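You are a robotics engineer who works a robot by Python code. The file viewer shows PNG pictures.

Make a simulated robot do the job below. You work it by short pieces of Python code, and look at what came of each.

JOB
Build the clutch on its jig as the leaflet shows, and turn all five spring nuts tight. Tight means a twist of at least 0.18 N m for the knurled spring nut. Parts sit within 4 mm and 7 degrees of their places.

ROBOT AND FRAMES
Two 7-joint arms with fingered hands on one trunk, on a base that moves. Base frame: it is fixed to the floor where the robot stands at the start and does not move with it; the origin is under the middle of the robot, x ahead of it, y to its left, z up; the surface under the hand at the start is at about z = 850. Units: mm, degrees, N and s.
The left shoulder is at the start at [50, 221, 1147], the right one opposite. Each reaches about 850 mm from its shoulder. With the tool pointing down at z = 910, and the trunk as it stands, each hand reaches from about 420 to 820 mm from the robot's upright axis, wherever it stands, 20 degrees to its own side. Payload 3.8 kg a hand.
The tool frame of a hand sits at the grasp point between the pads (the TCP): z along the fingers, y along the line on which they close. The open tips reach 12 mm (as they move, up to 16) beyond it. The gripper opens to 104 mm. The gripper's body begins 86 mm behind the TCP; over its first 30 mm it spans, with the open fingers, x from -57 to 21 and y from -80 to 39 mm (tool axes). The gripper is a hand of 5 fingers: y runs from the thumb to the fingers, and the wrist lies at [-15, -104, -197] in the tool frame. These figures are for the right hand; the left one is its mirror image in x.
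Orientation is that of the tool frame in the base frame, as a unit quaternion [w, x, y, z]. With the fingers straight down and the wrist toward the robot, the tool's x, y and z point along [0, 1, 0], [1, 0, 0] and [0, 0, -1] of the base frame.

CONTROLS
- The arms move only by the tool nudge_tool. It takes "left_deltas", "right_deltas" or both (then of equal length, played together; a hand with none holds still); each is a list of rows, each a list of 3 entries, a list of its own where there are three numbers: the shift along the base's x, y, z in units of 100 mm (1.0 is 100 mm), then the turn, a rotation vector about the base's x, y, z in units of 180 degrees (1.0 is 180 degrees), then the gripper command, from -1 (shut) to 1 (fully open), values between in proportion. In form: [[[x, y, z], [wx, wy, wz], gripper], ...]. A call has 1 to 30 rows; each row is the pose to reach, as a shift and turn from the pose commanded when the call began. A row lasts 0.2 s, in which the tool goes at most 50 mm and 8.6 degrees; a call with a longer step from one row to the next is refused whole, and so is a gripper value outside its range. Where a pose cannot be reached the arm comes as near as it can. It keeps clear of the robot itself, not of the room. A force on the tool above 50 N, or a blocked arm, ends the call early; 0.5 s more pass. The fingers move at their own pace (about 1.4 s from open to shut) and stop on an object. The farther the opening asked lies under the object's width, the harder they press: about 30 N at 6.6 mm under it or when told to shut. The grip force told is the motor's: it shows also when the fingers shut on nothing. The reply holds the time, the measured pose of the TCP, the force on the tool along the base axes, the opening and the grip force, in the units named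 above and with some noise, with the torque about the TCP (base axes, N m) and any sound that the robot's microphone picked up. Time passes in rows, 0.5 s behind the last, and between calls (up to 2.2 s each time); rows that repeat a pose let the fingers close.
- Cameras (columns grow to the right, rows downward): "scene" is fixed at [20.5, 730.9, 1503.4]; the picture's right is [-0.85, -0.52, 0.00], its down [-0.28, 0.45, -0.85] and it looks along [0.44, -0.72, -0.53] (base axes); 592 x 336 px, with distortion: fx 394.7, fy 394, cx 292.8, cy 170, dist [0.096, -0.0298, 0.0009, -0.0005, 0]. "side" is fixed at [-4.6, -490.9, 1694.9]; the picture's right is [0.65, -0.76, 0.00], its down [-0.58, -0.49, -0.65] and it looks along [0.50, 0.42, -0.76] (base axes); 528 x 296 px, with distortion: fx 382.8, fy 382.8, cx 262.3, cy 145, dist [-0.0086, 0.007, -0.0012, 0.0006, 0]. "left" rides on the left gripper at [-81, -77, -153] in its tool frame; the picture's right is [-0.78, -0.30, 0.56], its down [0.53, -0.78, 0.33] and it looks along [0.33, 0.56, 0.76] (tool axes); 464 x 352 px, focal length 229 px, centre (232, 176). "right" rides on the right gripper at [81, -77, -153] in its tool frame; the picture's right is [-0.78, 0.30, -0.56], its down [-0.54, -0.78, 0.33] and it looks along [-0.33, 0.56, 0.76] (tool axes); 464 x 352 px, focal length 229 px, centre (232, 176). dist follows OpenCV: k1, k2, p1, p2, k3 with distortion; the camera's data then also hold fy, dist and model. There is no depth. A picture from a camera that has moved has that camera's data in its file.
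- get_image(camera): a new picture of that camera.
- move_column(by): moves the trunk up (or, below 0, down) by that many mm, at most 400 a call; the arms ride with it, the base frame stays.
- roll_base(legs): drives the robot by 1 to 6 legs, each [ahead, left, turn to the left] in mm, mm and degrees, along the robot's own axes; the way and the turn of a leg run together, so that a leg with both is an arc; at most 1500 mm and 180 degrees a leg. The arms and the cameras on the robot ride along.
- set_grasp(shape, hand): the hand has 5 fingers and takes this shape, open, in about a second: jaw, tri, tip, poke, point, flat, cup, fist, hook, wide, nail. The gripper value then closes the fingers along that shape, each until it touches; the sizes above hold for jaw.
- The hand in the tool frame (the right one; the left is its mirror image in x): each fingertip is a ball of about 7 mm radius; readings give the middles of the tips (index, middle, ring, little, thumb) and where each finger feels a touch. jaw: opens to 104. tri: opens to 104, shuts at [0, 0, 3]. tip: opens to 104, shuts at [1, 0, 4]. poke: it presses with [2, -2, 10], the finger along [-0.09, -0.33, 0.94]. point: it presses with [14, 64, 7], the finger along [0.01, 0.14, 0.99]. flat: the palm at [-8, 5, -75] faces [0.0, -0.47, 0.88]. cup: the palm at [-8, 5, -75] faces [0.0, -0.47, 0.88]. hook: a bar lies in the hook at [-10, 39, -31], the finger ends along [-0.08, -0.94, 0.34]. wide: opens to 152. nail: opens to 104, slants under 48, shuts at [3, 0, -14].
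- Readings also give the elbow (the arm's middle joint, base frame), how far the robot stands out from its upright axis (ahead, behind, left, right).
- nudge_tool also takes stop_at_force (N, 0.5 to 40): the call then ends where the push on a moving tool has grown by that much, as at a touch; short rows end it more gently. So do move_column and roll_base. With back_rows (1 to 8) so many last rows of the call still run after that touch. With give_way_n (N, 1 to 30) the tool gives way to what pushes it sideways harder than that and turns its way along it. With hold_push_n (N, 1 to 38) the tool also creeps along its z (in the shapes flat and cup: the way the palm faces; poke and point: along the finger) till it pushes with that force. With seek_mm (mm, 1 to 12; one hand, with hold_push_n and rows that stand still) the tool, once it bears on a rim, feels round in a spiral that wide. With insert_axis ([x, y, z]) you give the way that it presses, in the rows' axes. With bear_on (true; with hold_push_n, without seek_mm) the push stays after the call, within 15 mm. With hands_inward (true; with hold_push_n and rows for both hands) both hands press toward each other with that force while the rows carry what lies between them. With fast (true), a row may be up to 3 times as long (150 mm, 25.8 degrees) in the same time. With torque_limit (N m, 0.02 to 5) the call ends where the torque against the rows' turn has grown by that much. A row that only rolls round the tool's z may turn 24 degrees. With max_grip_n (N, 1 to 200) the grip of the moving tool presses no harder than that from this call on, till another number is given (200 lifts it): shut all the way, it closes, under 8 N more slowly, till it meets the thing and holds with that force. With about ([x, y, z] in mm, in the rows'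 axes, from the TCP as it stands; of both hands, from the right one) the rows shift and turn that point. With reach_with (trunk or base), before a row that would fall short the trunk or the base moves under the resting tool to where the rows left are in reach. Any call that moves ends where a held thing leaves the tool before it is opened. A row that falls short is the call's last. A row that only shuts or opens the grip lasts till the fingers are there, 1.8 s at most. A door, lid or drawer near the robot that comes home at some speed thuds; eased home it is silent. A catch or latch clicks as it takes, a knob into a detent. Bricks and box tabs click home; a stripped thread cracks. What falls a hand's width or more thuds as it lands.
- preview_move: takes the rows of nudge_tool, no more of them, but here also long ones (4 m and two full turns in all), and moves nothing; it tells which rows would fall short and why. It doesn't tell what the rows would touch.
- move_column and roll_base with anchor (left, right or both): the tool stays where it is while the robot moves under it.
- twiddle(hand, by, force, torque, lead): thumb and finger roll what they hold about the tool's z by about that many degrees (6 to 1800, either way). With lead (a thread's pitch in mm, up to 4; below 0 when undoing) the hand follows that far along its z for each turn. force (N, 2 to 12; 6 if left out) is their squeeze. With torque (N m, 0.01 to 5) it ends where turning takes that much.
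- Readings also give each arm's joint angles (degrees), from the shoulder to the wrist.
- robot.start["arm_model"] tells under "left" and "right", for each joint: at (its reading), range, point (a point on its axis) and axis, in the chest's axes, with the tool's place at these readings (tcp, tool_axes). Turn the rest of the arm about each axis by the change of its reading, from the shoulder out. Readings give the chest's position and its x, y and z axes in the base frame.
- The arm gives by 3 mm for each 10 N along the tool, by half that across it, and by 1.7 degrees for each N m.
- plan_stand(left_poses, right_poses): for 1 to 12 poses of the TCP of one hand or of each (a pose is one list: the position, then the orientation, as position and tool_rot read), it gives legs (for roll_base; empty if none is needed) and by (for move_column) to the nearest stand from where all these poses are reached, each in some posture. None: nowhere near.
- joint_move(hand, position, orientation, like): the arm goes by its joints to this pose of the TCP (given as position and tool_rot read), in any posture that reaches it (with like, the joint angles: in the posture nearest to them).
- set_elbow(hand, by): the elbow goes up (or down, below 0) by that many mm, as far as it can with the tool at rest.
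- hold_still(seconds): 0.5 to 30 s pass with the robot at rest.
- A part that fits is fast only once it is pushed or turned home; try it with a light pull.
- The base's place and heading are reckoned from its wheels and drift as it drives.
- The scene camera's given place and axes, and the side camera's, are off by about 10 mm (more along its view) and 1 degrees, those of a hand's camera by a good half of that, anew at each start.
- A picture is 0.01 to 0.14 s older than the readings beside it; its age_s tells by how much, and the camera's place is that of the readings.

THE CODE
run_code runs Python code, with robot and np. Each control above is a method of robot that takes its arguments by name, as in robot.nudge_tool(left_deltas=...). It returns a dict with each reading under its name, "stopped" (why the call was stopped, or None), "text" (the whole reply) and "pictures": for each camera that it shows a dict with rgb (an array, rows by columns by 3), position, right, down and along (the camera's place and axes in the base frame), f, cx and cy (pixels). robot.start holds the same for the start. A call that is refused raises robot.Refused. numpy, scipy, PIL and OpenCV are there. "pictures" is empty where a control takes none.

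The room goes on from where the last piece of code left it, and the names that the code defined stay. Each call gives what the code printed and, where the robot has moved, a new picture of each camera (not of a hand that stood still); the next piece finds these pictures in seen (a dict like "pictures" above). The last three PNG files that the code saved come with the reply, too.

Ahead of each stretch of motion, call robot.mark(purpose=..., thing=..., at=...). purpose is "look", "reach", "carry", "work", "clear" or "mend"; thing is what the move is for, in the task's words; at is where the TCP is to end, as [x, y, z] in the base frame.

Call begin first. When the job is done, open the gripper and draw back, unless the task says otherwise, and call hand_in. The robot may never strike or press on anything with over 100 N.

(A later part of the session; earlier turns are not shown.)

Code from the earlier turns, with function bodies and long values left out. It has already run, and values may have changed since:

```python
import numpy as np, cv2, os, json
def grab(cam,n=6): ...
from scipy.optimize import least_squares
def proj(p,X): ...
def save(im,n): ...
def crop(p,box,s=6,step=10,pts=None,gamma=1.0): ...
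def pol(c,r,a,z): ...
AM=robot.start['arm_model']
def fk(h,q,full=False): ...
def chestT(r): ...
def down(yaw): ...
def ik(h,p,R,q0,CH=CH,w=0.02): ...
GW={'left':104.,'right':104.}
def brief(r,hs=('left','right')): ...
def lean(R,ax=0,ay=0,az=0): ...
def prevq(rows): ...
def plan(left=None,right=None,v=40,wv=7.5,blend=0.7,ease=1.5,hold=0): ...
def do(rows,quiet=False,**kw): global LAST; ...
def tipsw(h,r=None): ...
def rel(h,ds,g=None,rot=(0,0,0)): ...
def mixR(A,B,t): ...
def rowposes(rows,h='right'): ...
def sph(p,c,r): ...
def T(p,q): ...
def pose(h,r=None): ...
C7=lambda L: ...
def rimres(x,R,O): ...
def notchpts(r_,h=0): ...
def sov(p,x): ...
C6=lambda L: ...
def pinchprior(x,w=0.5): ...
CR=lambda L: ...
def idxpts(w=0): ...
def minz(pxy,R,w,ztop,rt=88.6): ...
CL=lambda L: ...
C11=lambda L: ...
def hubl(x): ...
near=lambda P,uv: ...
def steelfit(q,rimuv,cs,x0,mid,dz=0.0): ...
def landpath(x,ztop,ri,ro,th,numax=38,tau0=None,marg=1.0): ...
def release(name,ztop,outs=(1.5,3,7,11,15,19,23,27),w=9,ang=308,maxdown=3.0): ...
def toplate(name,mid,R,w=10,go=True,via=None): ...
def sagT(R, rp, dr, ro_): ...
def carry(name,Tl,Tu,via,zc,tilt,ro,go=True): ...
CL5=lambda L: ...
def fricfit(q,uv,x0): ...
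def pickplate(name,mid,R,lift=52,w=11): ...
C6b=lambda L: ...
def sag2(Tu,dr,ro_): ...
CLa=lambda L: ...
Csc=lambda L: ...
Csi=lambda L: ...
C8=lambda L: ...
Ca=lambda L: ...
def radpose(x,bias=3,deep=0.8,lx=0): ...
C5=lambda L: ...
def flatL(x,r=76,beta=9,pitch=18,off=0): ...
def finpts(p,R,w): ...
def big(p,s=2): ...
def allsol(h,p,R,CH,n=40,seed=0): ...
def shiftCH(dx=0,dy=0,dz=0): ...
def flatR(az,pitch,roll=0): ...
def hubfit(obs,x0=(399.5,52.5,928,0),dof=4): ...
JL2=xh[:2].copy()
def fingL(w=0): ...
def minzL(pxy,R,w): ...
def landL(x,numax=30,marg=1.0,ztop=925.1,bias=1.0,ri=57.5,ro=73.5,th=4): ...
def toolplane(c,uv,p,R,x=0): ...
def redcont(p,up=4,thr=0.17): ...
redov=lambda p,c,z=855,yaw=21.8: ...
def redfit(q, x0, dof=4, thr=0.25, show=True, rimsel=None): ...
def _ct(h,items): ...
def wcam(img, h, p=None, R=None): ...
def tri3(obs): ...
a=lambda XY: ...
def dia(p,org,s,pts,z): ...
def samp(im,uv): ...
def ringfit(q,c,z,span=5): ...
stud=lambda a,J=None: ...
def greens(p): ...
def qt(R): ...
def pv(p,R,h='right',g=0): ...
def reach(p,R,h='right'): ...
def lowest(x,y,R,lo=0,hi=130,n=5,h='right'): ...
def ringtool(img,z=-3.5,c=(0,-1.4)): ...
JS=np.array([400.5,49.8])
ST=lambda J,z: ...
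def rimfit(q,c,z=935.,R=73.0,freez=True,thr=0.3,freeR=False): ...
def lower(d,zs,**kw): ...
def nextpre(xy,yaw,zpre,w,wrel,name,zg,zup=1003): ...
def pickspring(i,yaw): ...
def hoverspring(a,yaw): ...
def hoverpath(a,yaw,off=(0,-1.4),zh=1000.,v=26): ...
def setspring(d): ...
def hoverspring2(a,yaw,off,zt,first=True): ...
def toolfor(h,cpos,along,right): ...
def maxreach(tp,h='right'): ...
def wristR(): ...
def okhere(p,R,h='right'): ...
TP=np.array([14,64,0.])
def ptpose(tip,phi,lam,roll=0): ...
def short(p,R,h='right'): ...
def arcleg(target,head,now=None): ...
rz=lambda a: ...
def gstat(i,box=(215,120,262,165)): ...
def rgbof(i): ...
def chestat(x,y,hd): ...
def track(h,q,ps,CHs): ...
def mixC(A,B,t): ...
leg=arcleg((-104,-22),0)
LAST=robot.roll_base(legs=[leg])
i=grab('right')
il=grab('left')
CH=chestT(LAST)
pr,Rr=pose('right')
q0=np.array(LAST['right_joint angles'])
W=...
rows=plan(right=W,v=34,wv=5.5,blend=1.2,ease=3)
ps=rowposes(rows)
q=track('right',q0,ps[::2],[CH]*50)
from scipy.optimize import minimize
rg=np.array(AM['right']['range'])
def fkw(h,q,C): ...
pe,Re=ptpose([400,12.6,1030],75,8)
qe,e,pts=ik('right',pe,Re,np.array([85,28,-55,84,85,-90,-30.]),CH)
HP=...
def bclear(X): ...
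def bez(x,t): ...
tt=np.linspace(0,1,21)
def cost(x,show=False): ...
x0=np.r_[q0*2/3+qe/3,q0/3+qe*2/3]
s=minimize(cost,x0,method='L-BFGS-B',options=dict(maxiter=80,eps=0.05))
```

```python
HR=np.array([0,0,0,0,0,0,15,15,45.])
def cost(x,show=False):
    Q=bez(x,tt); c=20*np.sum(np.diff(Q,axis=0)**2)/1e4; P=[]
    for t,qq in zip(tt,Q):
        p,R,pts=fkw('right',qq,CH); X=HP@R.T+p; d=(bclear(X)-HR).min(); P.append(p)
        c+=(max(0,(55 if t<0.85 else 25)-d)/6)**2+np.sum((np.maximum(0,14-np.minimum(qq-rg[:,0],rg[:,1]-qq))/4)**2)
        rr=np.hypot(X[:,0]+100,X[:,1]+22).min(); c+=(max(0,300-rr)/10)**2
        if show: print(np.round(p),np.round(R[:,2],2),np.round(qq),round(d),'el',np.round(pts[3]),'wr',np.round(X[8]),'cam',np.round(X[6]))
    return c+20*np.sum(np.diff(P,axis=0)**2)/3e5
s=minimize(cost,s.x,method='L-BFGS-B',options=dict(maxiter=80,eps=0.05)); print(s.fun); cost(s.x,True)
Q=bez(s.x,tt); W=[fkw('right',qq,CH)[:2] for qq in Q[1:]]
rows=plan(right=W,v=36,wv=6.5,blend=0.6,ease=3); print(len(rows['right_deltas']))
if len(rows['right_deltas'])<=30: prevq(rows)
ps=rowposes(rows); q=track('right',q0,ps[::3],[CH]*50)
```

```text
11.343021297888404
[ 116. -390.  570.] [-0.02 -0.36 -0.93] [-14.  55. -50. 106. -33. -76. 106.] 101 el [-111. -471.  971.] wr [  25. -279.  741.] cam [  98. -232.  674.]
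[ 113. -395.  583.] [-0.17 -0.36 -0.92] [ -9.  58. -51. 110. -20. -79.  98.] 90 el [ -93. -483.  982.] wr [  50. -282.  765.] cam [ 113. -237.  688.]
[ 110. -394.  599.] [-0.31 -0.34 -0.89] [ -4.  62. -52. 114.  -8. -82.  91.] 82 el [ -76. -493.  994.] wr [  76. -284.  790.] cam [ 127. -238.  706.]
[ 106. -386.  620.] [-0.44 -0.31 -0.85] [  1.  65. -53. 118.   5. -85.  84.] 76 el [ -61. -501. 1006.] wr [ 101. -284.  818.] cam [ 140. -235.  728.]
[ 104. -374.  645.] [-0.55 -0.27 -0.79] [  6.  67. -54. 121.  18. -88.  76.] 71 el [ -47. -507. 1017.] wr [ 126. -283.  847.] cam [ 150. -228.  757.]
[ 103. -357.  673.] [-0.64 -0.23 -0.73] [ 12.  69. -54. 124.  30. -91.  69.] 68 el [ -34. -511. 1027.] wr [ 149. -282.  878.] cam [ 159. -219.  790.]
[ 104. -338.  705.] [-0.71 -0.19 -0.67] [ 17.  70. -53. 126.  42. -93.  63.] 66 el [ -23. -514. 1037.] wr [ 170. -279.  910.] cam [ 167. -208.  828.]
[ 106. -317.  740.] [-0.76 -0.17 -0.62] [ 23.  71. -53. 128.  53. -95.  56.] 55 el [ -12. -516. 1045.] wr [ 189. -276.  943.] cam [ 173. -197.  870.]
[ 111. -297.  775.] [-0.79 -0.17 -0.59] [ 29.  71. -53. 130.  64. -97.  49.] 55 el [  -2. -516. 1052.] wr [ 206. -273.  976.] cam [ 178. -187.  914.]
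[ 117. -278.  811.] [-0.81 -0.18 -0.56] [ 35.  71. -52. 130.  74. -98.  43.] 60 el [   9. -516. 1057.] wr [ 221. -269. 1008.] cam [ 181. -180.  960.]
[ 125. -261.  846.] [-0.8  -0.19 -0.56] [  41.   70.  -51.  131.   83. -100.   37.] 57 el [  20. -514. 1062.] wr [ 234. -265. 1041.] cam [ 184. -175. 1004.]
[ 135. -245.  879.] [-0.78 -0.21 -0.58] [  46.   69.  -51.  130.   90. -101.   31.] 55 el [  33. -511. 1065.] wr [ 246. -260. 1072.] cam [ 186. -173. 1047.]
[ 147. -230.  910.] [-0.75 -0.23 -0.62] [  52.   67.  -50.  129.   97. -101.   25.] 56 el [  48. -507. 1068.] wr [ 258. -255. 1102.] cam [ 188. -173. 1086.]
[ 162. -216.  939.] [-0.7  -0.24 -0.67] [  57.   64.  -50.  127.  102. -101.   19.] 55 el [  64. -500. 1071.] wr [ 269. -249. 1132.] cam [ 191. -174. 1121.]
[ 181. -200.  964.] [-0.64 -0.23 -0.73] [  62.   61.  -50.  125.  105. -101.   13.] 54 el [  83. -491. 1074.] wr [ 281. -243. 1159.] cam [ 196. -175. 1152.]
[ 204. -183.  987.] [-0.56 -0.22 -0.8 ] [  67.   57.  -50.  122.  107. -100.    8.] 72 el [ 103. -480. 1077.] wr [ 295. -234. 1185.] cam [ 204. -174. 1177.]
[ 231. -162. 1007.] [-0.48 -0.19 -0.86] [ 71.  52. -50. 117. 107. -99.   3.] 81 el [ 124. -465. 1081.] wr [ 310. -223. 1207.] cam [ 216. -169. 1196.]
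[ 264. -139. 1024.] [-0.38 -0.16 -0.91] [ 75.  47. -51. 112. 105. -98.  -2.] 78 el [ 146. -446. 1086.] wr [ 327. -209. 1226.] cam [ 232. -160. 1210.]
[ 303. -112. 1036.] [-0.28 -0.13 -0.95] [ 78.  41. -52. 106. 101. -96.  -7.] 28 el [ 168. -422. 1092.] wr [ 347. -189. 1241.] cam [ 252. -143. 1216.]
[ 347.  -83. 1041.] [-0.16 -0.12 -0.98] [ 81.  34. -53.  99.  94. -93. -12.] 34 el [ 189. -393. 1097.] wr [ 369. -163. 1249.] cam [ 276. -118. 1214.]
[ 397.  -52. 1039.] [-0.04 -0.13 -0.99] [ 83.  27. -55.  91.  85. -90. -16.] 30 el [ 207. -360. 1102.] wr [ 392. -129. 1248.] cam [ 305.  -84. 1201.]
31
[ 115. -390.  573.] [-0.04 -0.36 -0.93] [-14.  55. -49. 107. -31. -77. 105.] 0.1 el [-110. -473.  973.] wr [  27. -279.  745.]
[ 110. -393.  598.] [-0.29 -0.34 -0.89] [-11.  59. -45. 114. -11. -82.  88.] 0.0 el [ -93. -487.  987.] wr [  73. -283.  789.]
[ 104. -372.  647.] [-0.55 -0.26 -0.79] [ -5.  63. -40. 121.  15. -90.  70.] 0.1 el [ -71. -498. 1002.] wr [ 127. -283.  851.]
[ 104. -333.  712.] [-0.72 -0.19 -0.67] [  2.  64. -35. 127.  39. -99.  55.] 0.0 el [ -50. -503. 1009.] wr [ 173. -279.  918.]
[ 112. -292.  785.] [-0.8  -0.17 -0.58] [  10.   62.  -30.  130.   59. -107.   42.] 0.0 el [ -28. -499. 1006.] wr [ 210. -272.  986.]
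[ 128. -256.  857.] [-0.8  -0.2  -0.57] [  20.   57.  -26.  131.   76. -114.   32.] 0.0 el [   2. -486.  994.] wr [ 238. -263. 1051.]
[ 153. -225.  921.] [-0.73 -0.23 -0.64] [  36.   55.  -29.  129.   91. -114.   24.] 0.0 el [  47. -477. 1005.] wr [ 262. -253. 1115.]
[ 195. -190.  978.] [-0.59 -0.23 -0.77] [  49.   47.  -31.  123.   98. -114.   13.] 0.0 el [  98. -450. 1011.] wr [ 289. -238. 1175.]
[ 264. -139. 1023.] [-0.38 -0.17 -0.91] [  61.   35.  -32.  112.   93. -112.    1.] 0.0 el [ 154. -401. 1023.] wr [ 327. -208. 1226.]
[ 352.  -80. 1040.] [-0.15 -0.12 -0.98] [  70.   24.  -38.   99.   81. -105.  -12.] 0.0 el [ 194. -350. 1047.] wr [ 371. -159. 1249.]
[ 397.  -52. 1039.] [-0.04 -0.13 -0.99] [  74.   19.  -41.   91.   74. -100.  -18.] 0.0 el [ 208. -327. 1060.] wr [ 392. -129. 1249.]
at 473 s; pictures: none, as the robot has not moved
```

```python
SP=stud(270,np.array([400.2,50.3])); print(SP)
RL=lean(down(0),ay=35); 
if RL[1,2]>0: RL=lean(down(0),ay=-35)
print(np.round(RL,2))
pL=np.array([*SP,978.]); preL=pL-85*RL[:,2]+[0,15,0]
pl,Rl=pose('left'); ql=np.array(LAST['left_joint angles'])
WL=[([385,200,1200],mixR(Rl,RL,0.35),44),(preL+[0,25,35],mixR(Rl,RL,0.9),44),(preL,RL,44)]
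rows=plan(right=W,left=WL,v=38,wv=6.9,blend=0.7,ease=3); print(len(rows['right_deltas']))
prevq(rows)
ps=rowposes(rows,'left'); q=track('left',ql,ps[::3]+[(pL,RL)],[CH]*50)
for p,R in ps[::3]: print(np.round(p+R@[-81,-77,-153]),end=' ')
```

```text
[400.33  12.6 ]
[[ 0.    1.    0.  ]
 [ 0.82  0.   -0.57]
 [-0.57  0.   -0.82]]
30
[30, 30] ['every row is in reach']
[ 396.  219. 1261.] [-0.01 -0.98 -0.17] [  99.   53.  -45.   71.  119. -114.  128.] 0.0 el [ 136.  415. 1179.] wr [ 381.  395. 1398.]
[ 393.  214. 1246.] [-0.06 -0.97 -0.23] [  97.   55.  -45.   75.  116. -112.  121.] 0.0 el [ 131.  420. 1172.] wr [ 375.  384. 1390.]
[ 390.  208. 1226.] [-0.11 -0.95 -0.31] [  94.   57.  -44.   81.  113. -108.  111.] 0.0 el [ 123.  428. 1163.] wr [ 365.  370. 1378.]
[ 387.  201. 1206.] [-0.14 -0.91 -0.39] [  91.   59.  -44.   88.  110. -104.  103.] 0.0 el [ 113.  435. 1154.] wr [ 353.  355. 1365.]
[ 387.  186. 1184.] [-0.16 -0.86 -0.47] [ 88.  61. -43.  94. 106. -98.  95.] 0.0 el [ 106.  440. 1146.] wr [ 344.  333. 1347.]
[ 390.  166. 1160.] [-0.16 -0.81 -0.56] [ 84.  62. -44. 100. 102. -91.  89.] 0.0 el [ 102.  442. 1137.] wr [ 336.  306. 1326.]
[ 393.  146. 1136.] [-0.15 -0.76 -0.63] [ 81.  62. -45. 106.  96. -85.  83.] 0.0 el [  99.  443. 1129.] wr [ 327.  281. 1302.]
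[ 396.  126. 1112.] [-0.12 -0.7  -0.7 ] [ 78.  63. -46. 111.  90. -78.  77.] 0.0 el [  96.  444. 1121.] wr [ 318.  256. 1277.]
[ 399.  106. 1088.] [-0.07 -0.64 -0.76] [ 75.  63. -48. 116.  83. -71.  72.] 0.0 el [  95.  444. 1112.] wr [ 308.  233. 1248.]
[ 400.   82. 1056.] [-0.01 -0.59 -0.81] [ 72.  62. -50. 121.  74. -64.  69.] 0.0 el [  94.  442. 1100.] wr [ 298.  208. 1210.]
[400.  13. 978.] [ 0.   -0.57 -0.82] [ 66.  52. -60. 121.  54. -59.  78.] 0.0 el [ 123.  409. 1062.] wr [ 296.  138. 1131.]
[ 477.  355. 1364.] [ 471.  339. 1365.] [ 459.  317. 1365.] [ 443.  294. 1361.] [ 428.  263. 1352.] [ 411.  228. 1338.] [ 392.  195. 1319.] [ 372.  164. 1297.] [ 350.  134. 1268.] [ 328.  105. 1230.]
at 473 s; pictures: scene, side
```

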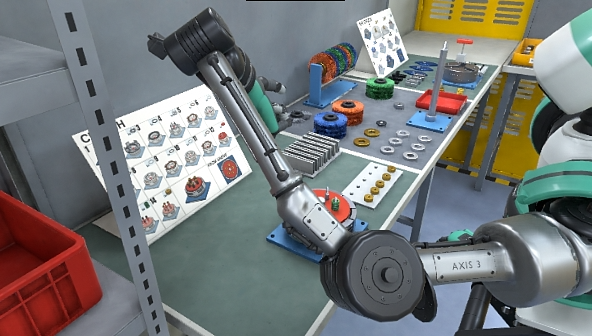

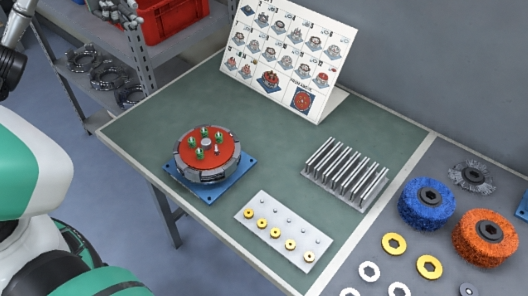

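```python
robot.mark(purpose='mend',thing='fallen spring',at=pe.tolist())
LAST=robot.set_grasp(shape='tip',hand='left'); GW['left']=104; print(LAST['left_fingertips'],gstat(grab('right')))
pl,Rl=pose('left')
WL=[([385,200,1200],mixR(Rl,RL,0.35),60),(preL+[0,25,35],mixR(Rl,RL,0.9),40),(preL,RL,40)]
rows=plan(right=W,left=WL,v=38,wv=6.9,blend=0.7,ease=3)
r=do(rows); print(r['left_fingertips'],r['right_elbow'])
S={c:grab(c) for c in ['left','right']}; print(gstat(S['right']))
```

```text
[[0.1, 57.4, 3.7], [8.7, -3.6, -44.4], [25.2, -7.5, -56.1], [36.2, -7.8, -63.0], [-0.1, -59.8, 1.6]] [229.17 238.52 143.87 326.78]
t 480.4 stopped: None
  left [ 400.1   76.4 1048. ] z [-0.   -0.58 -0.82] y [ 1.  0. -0.] F [-0.6, -0.5, 0.1] M [0.03, -0.02, 0.03] w 40.3 gf 0.0 q [ 72  62 -54 121  72 -61  69]
  right [ 398.2  -51.7 1039.7] z [-0.03 -0.14 -0.99] y [ 0.25  0.96 -0.14] F [0.8, 0.2, 0.0] M [0.01, -0.02, -0.02] w 95.8 gf 0.1 q [ 80  25 -50  91  81 -93 -17]
  > right_touch: [[13.6, 63.9, -2.5], -, -, -, -]
  > left joints allow a turn about the tool's z of: [210.0, -130.0]
  > right joints allow a turn about the tool's z of: [190.0, -80.0]
[[0.1, 26.2, 3.9], [9.2, -4.0, -46.9], [25.2, -7.5, -56.1], [36.8, -8.3, -61.6], [-0.1, -27.7, 3.2]] [205.8, -344.9, 1089.7]
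[224.5  237.44 141.03 693.19]
at 480 s; pictures: scene, right, left, side
```

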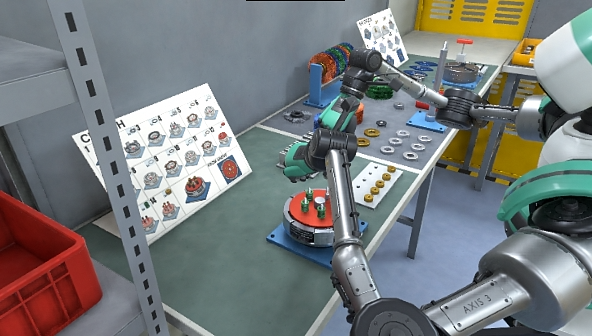

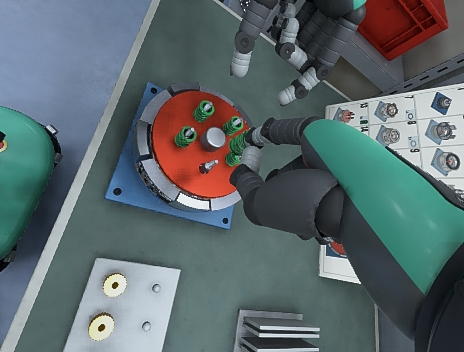

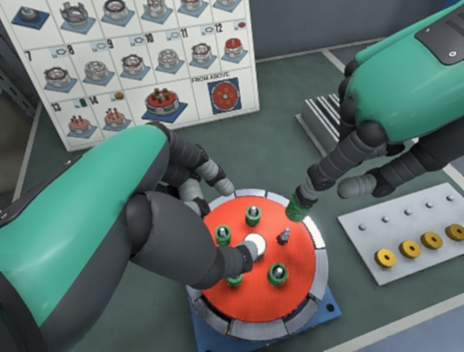

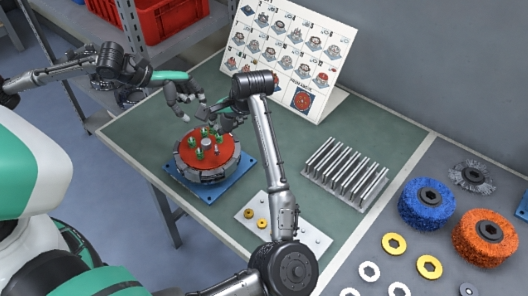

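```python
qL=wcam(S['left'],'left'); qR=wcam(S['right'],'right')
xl=rimfit(qL,np.array([400.2,50.3]),R=73.45,freez=False); xr=rimfit(qR,np.array([400.2,50.3]),R=73.45,freez=False); print(xl,xr)
pr,Rr=pose('right'); tip=pr+Rr@np.array(LAST['right_fingertips'][0]); print('tip',tip,pr+Rr@TP)
def cyl(b,ax,h=22.4,r=9.5,n=24):
    ax=np.array(ax,float); ax/=np.linalg.norm(ax); u=np.cross(ax,[1,0,0]); u/=np.linalg.norm(u); v=np.cross(ax,u); a=np.linspace(0,2*np.pi,n,endpoint=False)
    C=r*(np.outer(np.cos(a),u)+np.outer(np.sin(a),v)); return np.vstack([b+C,b+h*ax+C])
M=cyl(np.array([*tip[:2],tip[2]-15]),[0,0,1])
save(np.hstack([crop(qL,(265,170,335,255),10,10,pts=proj(qL,np.vstack([M,ST(xl[0][:2],970.5)]))),crop(qR,(192,110,272,195),10,10,pts=proj(qR,np.vstack([M,ST(xr[0][:2],970.5)])))]),'a.png')
```

```text
(array([399.46,  52.19, 935.  ,  73.45]), 228, 0.41) (array([401.42,  50.14, 935.  ,  73.45]), 196, 0.22)
tip [ 400.33   10.47 1031.36] [ 400.93   13.13 1030.67]
at 480 s; pictures: a.png
```

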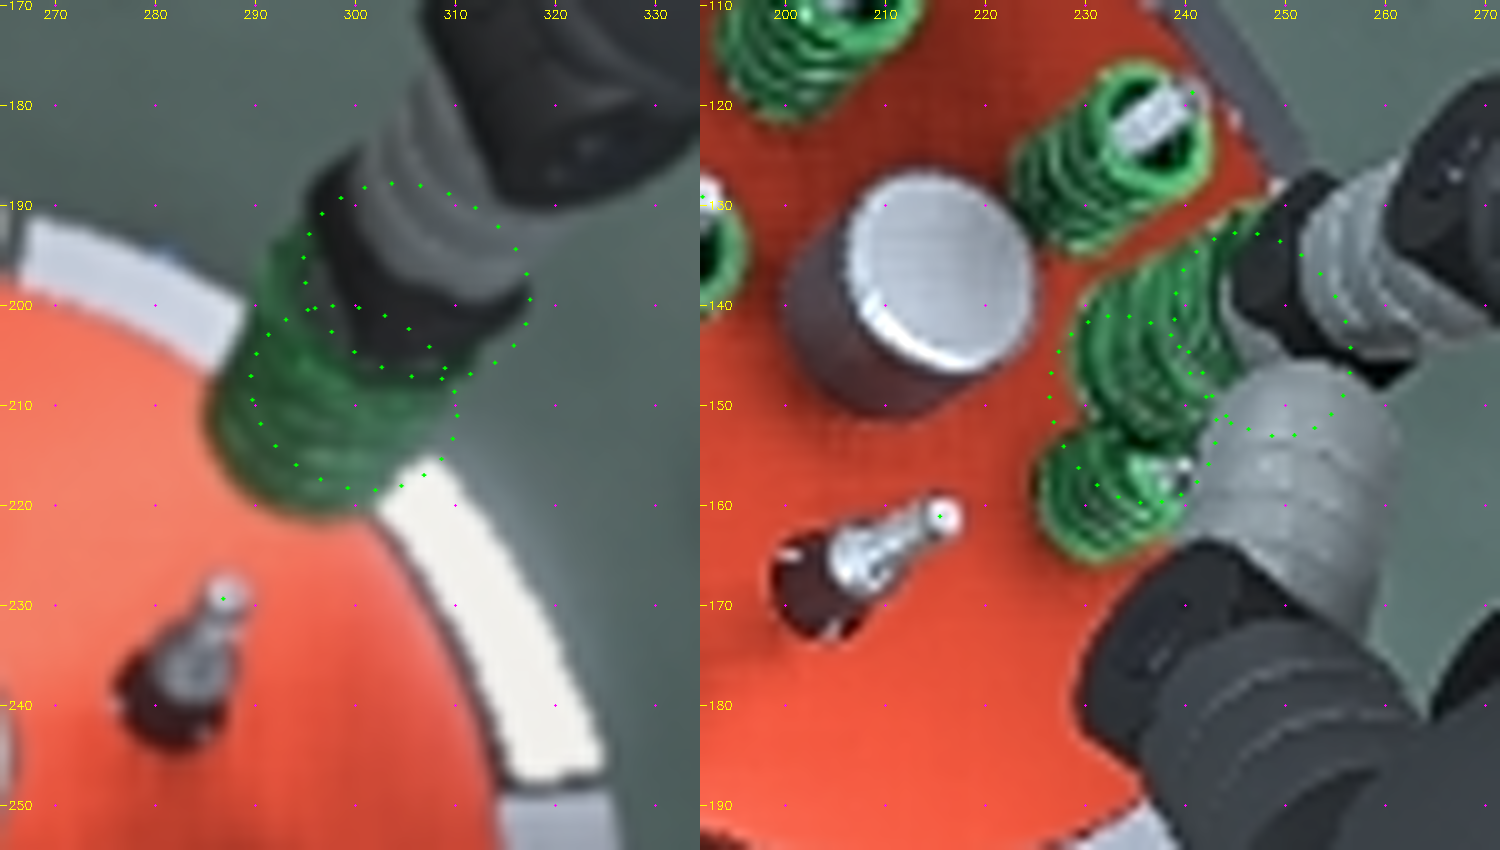

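```python
from scipy.spatial import ConvexHull
J=np.array([400.5,51.0])
def reg(q,x,J=J):
    d=dict(q); d['position']=q['position']+np.r_[J-x[0][:2],0]; return d
qL2=reg(qL,xl); qR2=reg(qR,xr)
def hullres(P,uv):
    h=ConvexHull(P); return (np.asarray(uv)@h.equations[:,:2].T+h.equations[:,2]).max(1)
uL=[(291.6,193.5),(289.8,198),(288.3,202),(286.2,206),(284.7,210),(285.2,214),(287.7,217.8),(291.7,220.4),(296.5,221.2),(300.7,220.2),(303.8,217.2),(306.8,213.8),(309.6,209),(311.6,205)]
uR=[(247,129.6),(241.5,132),(236.5,134.7),(232.5,136.7),(229.5,139.5),(228.3,143.5),(229.3,148),(232,151.5),(236.5,153.2)]
def fitcyl(views,x0,wt=0.02):
    f=lambda x:np.concatenate([hullres(proj(q,cyl(x[:3],[x[3],x[4],1],n=48)),uv) for q,uv in views]+[wt*np.degrees(x[3:5]-x0[3:5])])
    s=least_squares(f,x0,diff_step=None,x_scale=[1,1,1,.05,.05]); return s.x,np.round(s.fun,1)
x,res=fitcyl([(qL2,uL),(qR2,uR)],np.array([400,14,1015,0,0.])); print(np.round(x,2),np.degrees(x[3:]),res)
M=cyl(x[:3],[x[3],x[4],1]); print('stud',stud(270,J))
save(np.hstack([crop(qL2,(265,170,335,255),10,10,pts=proj(qL2,np.vstack([M,ST(J,970.5)]))),crop(qR2,(192,110,272,195),10,10,pts=proj(qR2,np.vstack([M,ST(J,970.5)])))]),'a.png')
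print(LAST['right_fingertips'][0],LAST['right_width'], LAST['right_touch'])
```

```text
[ 399.1    16.29 1019.11    0.06   -0.1 ] [ 3.41 -5.86] [-0.  -0.3 -0.7 -0.5 -0.3  0.1  0.3  0.3 -0.  -0.3 -0.5  0.1 -0.1 -0.6 -0.  -0.  -0.5 -0.6 -0.   0.3  0.2 -0.2 -1.1  0.1 -0.1]
stud [400.63  13.3 ]
[13.9, 61.2, -0.3] 95.8 [[13.6, 63.9, -2.5], None, None, None, None]
at 480 s; pictures: a.png
```

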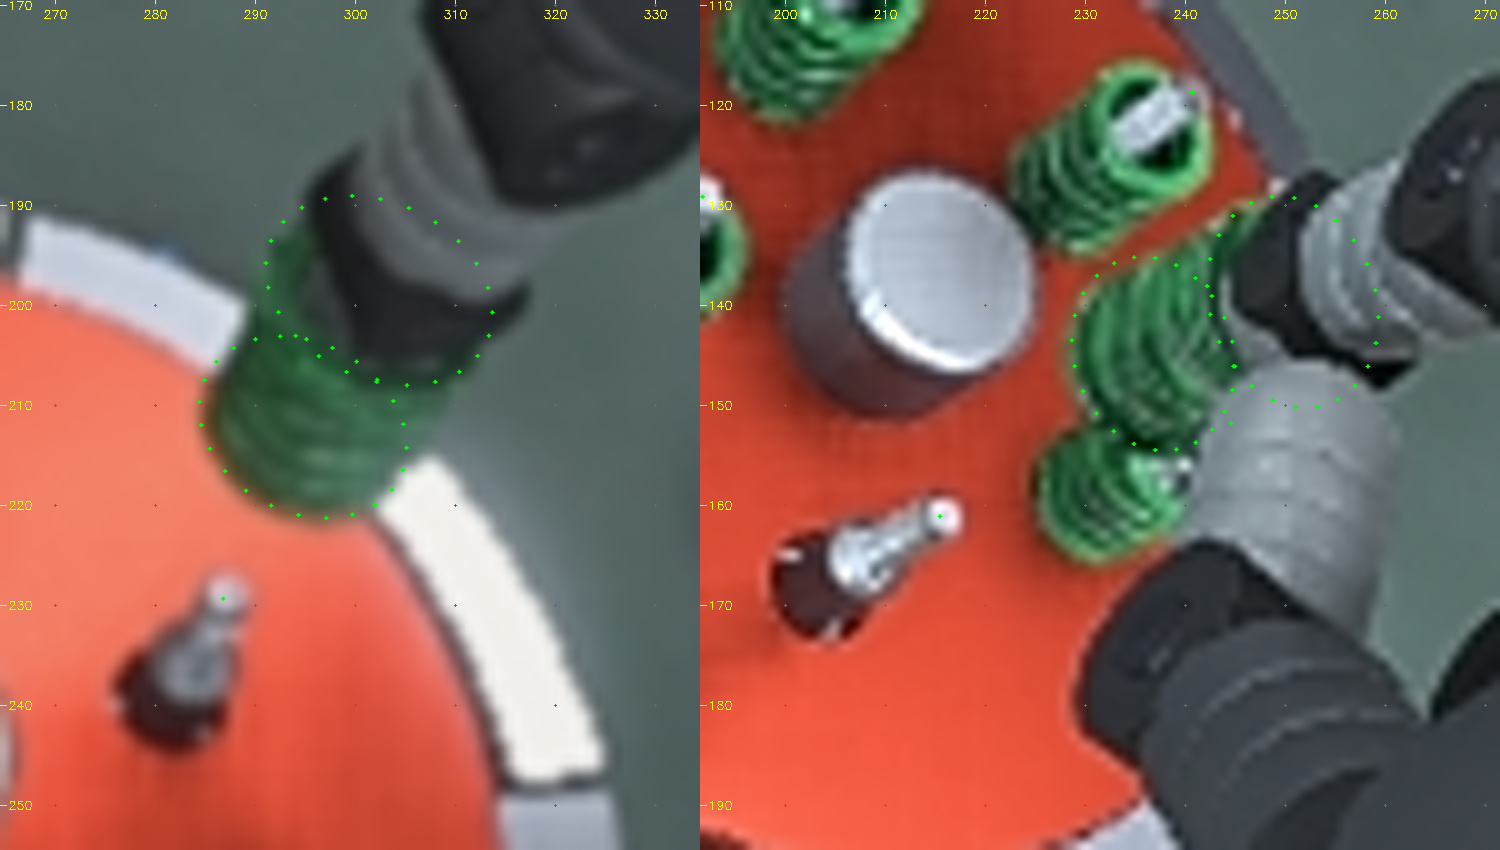

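```python
pr,Rr=pose('right'); pl,Rl=pose('left')
dR=np.array([400.63-399.1,13.3-15.7,974.5-1019.1])
offL=np.r_[J-xl[0][:2],0]   # registered = left's own + offL
pin=np.array([401.3,12.6,977.5])-offL; pL=pin-RL@[0,-0.7,3.7]
rows=plan(right=[(pr+dR,Rr,None,12)],left=[(pL-32*RL[:,2],RL,32,14)],ease=2); prevq(rows)
robot.mark(purpose='mend',thing='fallen spring',at=(pr+dR).tolist())
r=do(rows); print(r['right_fingertips'][0],r['left_fingertips'])
S={c:grab(c) for c in ['left','right']}
qL=wcam(S['left'],'left'); qR=wcam(S['right'],'right')
xl=rimfit(qL,np.array([400.2,50.3]),R=73.45,freez=False); xr=rimfit(qR,np.array([400.2,50.3]),R=73.45,freez=False); print(xl,xr)
qL2=reg(qL,xl); qR2=reg(qR,xr); M=cyl(x[:3]+dR,[x[3],x[4],1])
def boxof(q,X,w=40,h=42):
    u,v=proj(q,np.array([X]))[0]; u=int(np.clip(u,w,464-w)); v=int(np.clip(v,h,352-h)); return (u-w,v-h,u+w,v+h)
X=[400.6,13.3,972]
save(np.hstack([crop(q,boxof(q,X),9,10,pts=proj(q,np.vstack([M,ST(J,970.5),ST(J,948.5)]))) for q in (qL2,qR2)]),'a.png')
```

```text
[7, 7] ['every row is in reach']
t 482.4 stopped: None
  left [ 400.8   35.9 1005.5] z [-0.   -0.57 -0.82] y [ 1. -0.  0.] F [0.7, -0.3, 0.6] M [0.03, 0.0, 0.01] w 32.0 gf 0.1 q [ 70  56 -59 122  60 -59  76]
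  right [399.3 -55.5 993. ] z [-0.04 -0.14 -0.99] y [ 0.26  0.96 -0.14] F [-0.1, 0.6, 0.2] M [0.02, 0.01, 0.0] w 95.8 gf 0.0 q [ 75  26 -52  93  78 -89 -19]
  > right_touch: [[13.9, 63.2, -2.2], -, -, -, -]
  > left joints allow a turn about the tool's z of: [210.0, -120.0]
  > right joints allow a turn about the tool's z of: [190.0, -80.0]
[13.3, 61.5, -1.1] [[-0.2, 22.7, 4.1], [9.2, -4.0, -46.9], [25.6, -6.6, -54.6], [36.2, -8.1, -62.2], [0.7, -24.1, 3.0]]
(array([399.81,  51.88, 935.  ,  73.45]), 242, 0.47) (array([400.79,  49.69, 935.  ,  73.45]), 206, 0.28)
at 482 s; pictures: scene, right, left, side, a.png
```

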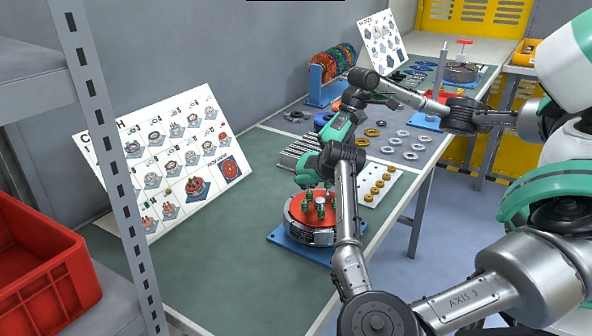

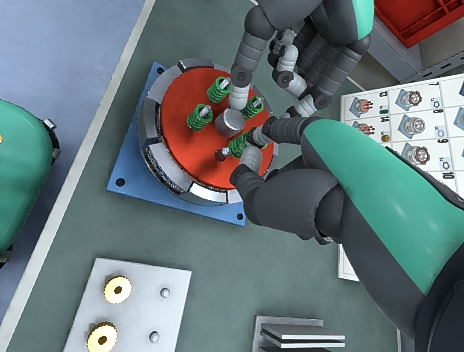

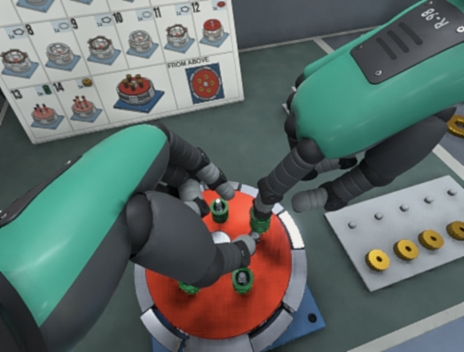

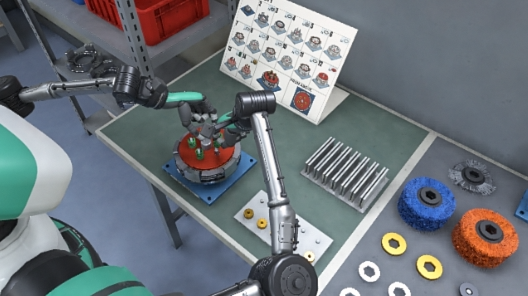

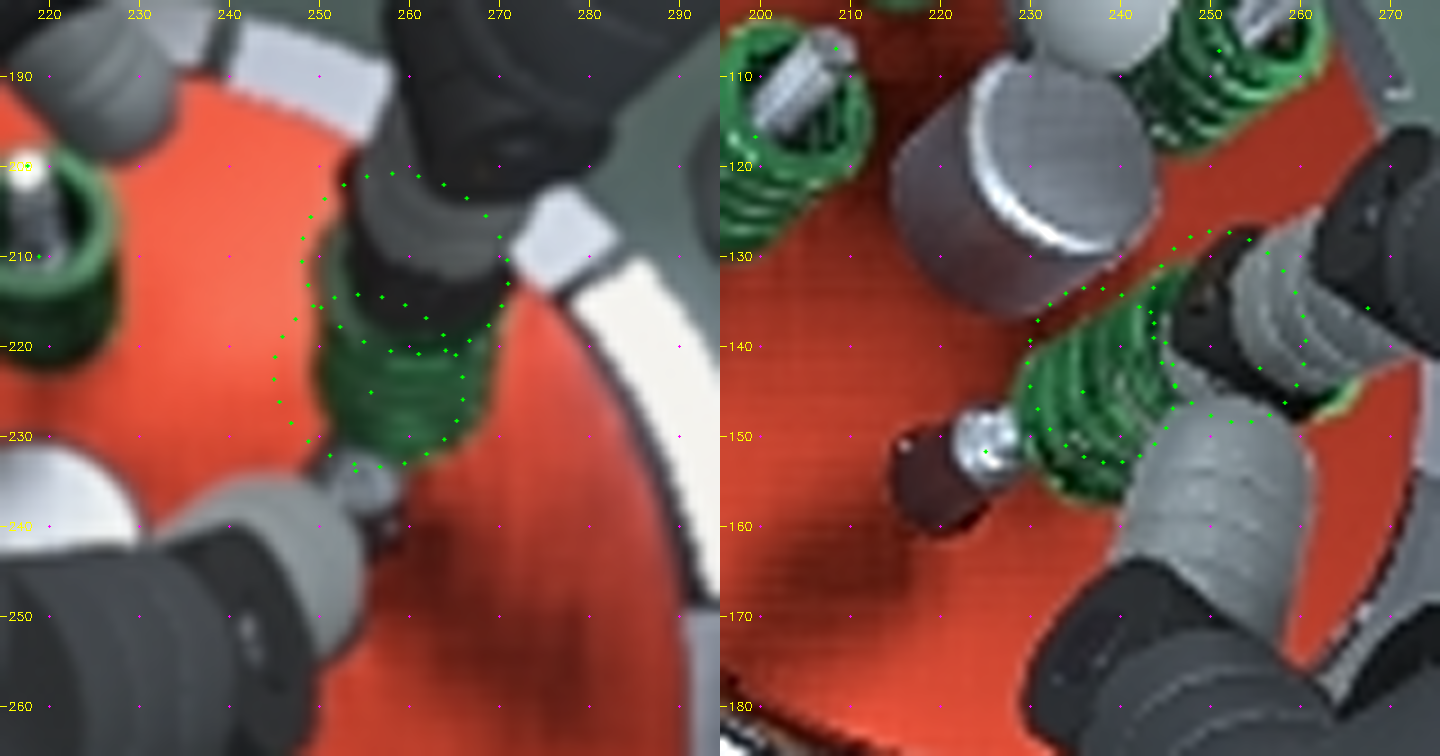

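```python
def px(P,u0,v0,s,X0=0): P=np.array(P,float); return np.c_[u0+(P[:,0]-X0)/s-0.5,v0+P[:,1]/s-0.5]
uL=px([(322,235),(312,270),(314,330),(310,375),(318,415),(338,447),(445,457),(478,425),(495,380),(503,330),(512,280)],215,182,9)
uR=px([(1180,265),(1130,292),(1080,322),(1035,352),(1015,390),(1015,430),(1035,472),(1070,498),(1110,506)],196,102,9,720)
x2,res=fitcyl([(qL2,uL),(qR2,uR)],np.array([400,12,974,0.05,0.])); print(np.round(x2,2),np.degrees(x2[3:]),res)
print('pred other extreme',x[:3]+np.array(LAST['right_position'])-pr+np.r_[0.6,0.4,0])
```

```text
[401.45   9.85 970.67   0.05   0.01] [3.   0.76] [-0.5 -0.2 -0.7 -0.4  0.   0.8  0.3 -0.2 -0.1 -0.4 -0.4 -0.  -0.1 -0.1 -0.3 -0.4 -0.2 -0.1 -0.3  0.1  0.   0. ]
pred other extreme [400.8   12.89 972.41]
at 482 s; pictures: none, as the robot has not moved
```

```python
pr,Rr=pose('right'); robot.mark(purpose='mend',thing='fallen spring',at=(pr+[0,2,-5]).tolist())
r=do(rel('right',[(-0.4,1.5,0),(-0.4,1.7,-1),(-0.4,1.7,-2.5),(-0.4,1.7,-4),(-0.4,1.7,-5),(-0.4,1.7,-5),(-0.4,1.7,-5),(-0.4,1.7,-5)]),stop_at_force=2.5); print(r.get('right_mean force'),r['right_fingertips'][0])
S={c:grab(c) for c in ['left','right']}
qL2=dict(qL2,rgb=S['left']['rgb']); qR=wcam(S['right'],'right'); xr=rimfit(qR,np.array([400.2,50.3]),R=73.45,freez=False); qR2=reg(qR,xr); print(xr)
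M=cyl(np.array([400.63,13.3,966.5]),[0.05,-0.05,1])
save(np.hstack([crop(q,b,9,10,pts=proj(q,np.vstack([M,ST(J,970.5),ST(J,948.5)]))) for q,b in ((qL2,(215,182,295,266)),(qR2,(196,102,276,186)))]),'a.png')
```

```text
t 484.2 stopped: None
  right [399.2 -52.4 988.6] z [-0.04 -0.14 -0.99] y [ 0.26  0.96 -0.14] F [0.7, -0.2, -0.1] M [0.02, -0.02, -0.01] w 0.0 gf 0.1 q [ 74  26 -52  93  78 -89 -19]
  > left_mean force: [0.01, -0.06, -0.26]
  > right_mean force: [-0.07, -0.01, -0.26]
  > right_touch: [[14.1, 64.6, -3.6], -, -, -, -]
  > right joints allow a turn about the tool's z of: [200.0, -80.0]
[-0.07, -0.01, -0.26] [13.5, 63.9, -0.7]
(array([400.77,  50.66, 935.  ,  73.45]), 210, 0.25)
at 484 s; pictures: scene, right, side, a.png
```

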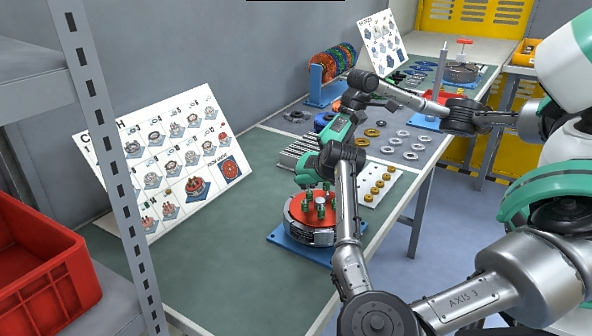

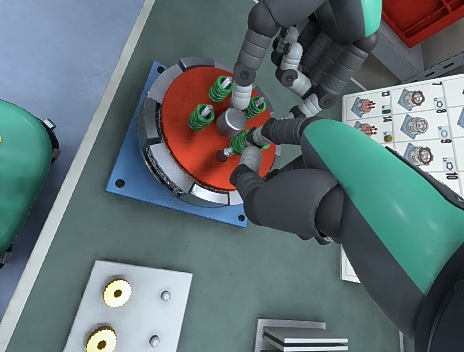

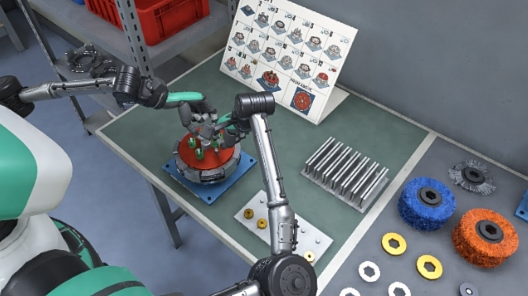

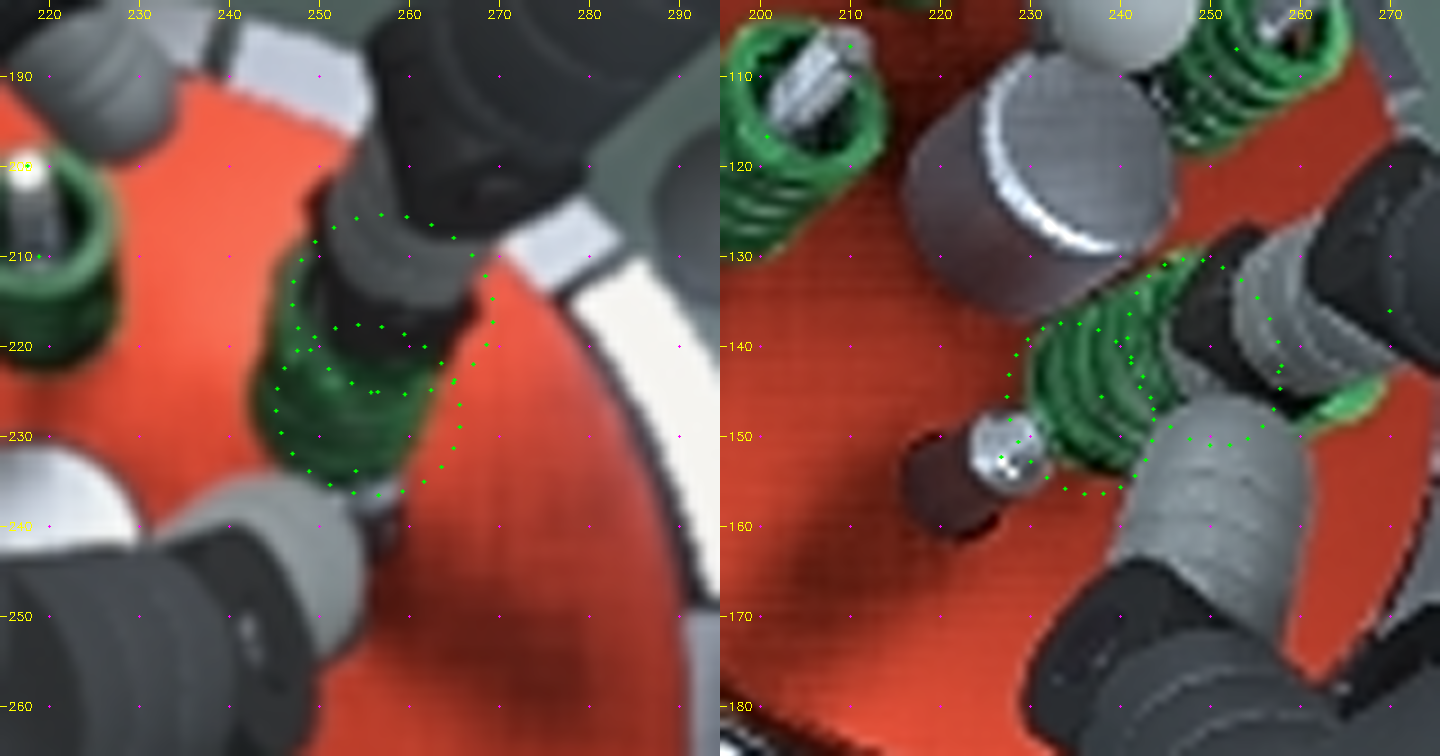

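```python
pr,Rr=pose('right'); pl,Rl=pose('left')
offL=np.r_[J-xl[0][:2],0]; pin=np.array([401.0,13.3,977.0])-offL; pL=pin-RL@[0.2,-0.7,3.6]; print(pL)
rows=plan(right=[(pr+[0.3,-0.5,-2.2],Rr,None,12)],left=[(pL,RL,32,6)],ease=2); prevq(rows)
robot.mark(purpose='mend',thing='fallen spring',at=pL.tolist())
r=do(rows,stop_at_force=3); print(r['right_fingertips'][0],r['left_fingertips'])
S={c:grab(c) for c in ['left','right']}
qL=wcam(S['left'],'left'); qR=wcam(S['right'],'right')
xl=rimfit(qL,np.array([400.2,50.3]),R=73.45,freez=False); xr=rimfit(qR,np.array([400.2,50.3]),R=73.45,freez=False); print(xl,xr)
qL2=reg(qL,xl); qR2=reg(qR,xr); M=cyl(np.array([400.63,13.3,965.5]),[0.05,-0.05,1])
TL=tipsw('left')[[0,4]]+np.r_[J-xl[0][:2],0]; print(TL)
save(np.hstack([crop(q,boxof(q,X),9,10,pts=proj(q,np.vstack([M,TL]))) for q in (qL2,qR2)]),'a.png')
```

```text
[401.01  16.08 980.06]
[8, 8] ['every row is in reach']
t 486.1 stopped: None
  left [401.5  14.9 980.1] z [ 0.   -0.57 -0.82] y [1. 0. 0.] F [0.9, -0.2, -0.2] M [-0.01, -0.04, 0.0] w 32.0 gf 0.0 q [ 68  53 -61 121  55 -58  78]
  right [400.7 -53.4 986.9] z [-0.04 -0.14 -0.99] y [ 0.26  0.96 -0.14] F [-0.6, -0.2, -0.1] M [-0.01, -0.03, -0.02] w 96.0 gf 0.0 q [ 74  26 -52  93  78 -89 -19]
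  > right_touch: [[13.9, 63.7, -1.9], -, -, -, -]
  > left joints allow a turn about the tool's z of: [210.0, -120.0]
  > right joints allow a turn about the tool's z of: [200.0, -80.0]
[12.6, 62.8, -1.3] [[-0.2, 22.7, 4.1], [9.2, -4.0, -46.9], [25.6, -6.6, -54.6], [36.2, -8.1, -62.2], [0.7, -24.1, 3.0]]
(array([400.07,  50.83, 935.  ,  73.45]), 230, 0.39) (array([402.03,  50.13, 935.  ,  73.45]), 194, 0.22)
[[424.64  12.56 976.89]
 [377.84  13.91 977.21]]
at 486 s; pictures: scene, right, left, side, a.png
```

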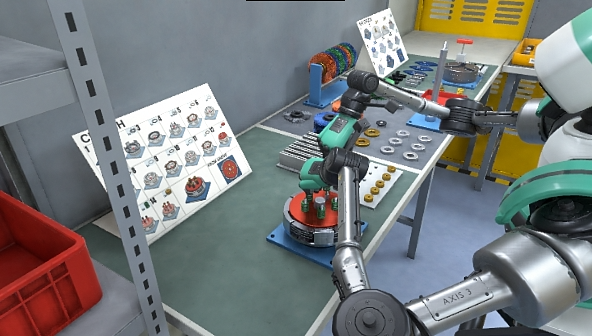

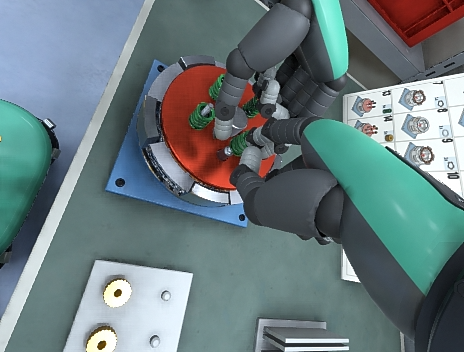

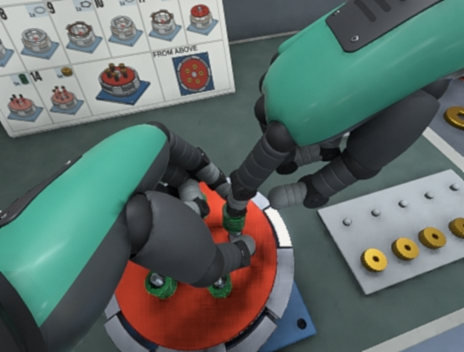

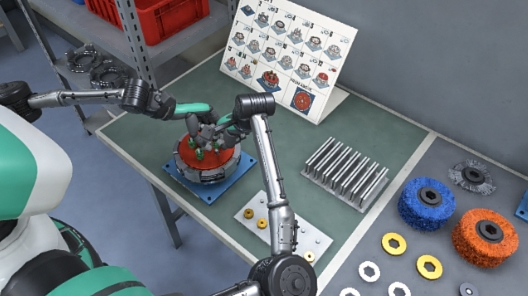

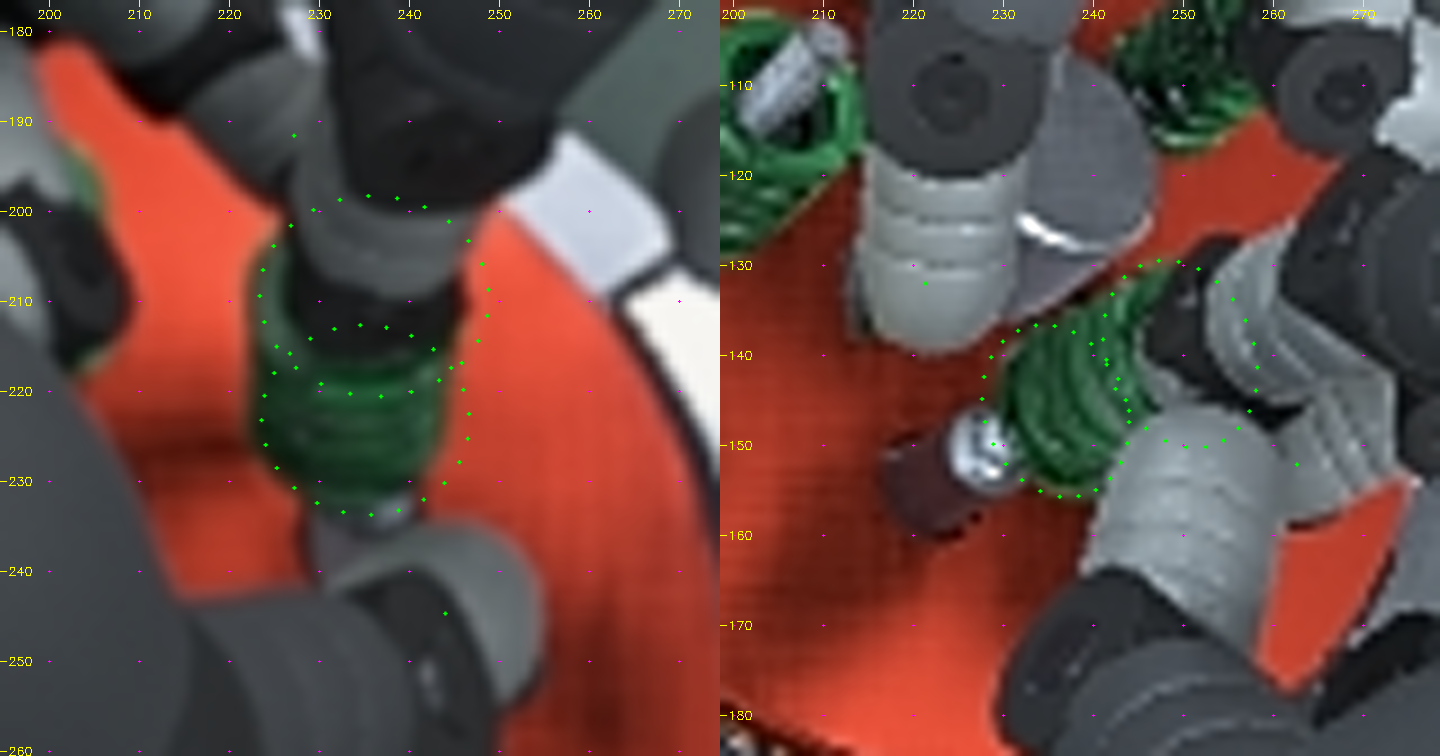

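```python
robot.mark(purpose='mend',thing='fallen spring',at=pL.tolist())
r=do(rel('left',[(0,0.4,0)]*4,g=0),max_grip_n=7); print(r['left_fingertips'],r['left_touch'],r.get('left_mean force'),r.get('right_mean force'))
S={c:grab(c) for c in ['left','right']}
qL2=dict(qL2,rgb=S['left']['rgb']); qR2=dict(qR2,rgb=S['right']['rgb'])
TL=tipsw('left')[[0,4]]+np.r_[J-xl[0][:2],0]; print(TL)
save(np.hstack([crop(q,boxof(q,X),9,10,pts=proj(q,np.vstack([M,TL]))) for q in (qL2,qR2)]),'a.png')
```

```text
t 488.2 stopped: None
  left [401.4  14.  980.1] z [ 0.   -0.57 -0.82] y [ 1. -0.  0.] F [2.9, 0.1, -0.1] M [0.0, 0.01, 0.02] w 13.1 gf 7.1 q [ 68  53 -61 121  54 -58  78]
  > left_mean force: [1.21, 0.07, 0.24]
  > left_touch: [[-1.1, 8.6, 5.1], -, -, -, [0.6, -9.6, 4.2]]
  > right_mean force: [-1.7, -0.31, 0.36]
  > right_touch: [[12.4, 64.0, -1.7], -, -, -, -]
  > left joints allow a turn about the tool's z of: [210.0, -120.0]
[[-0.7, 13.4, 5.3], [8.6, -2.8, -58.5], [24.7, -6.4, -63.3], [36.2, -5.3, -70.1], [0.0, -15.8, 3.3]] [[-1.1, 8.6, 5.1], None, None, None, [0.6, -9.6, 4.2]] [1.21, 0.07, 0.24] [-1.7, -0.31, 0.36]
[[415.24  10.54 976.18]
 [386.04  12.29 977.37]]
at 488 s; pictures: scene, left, side, a.png
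```

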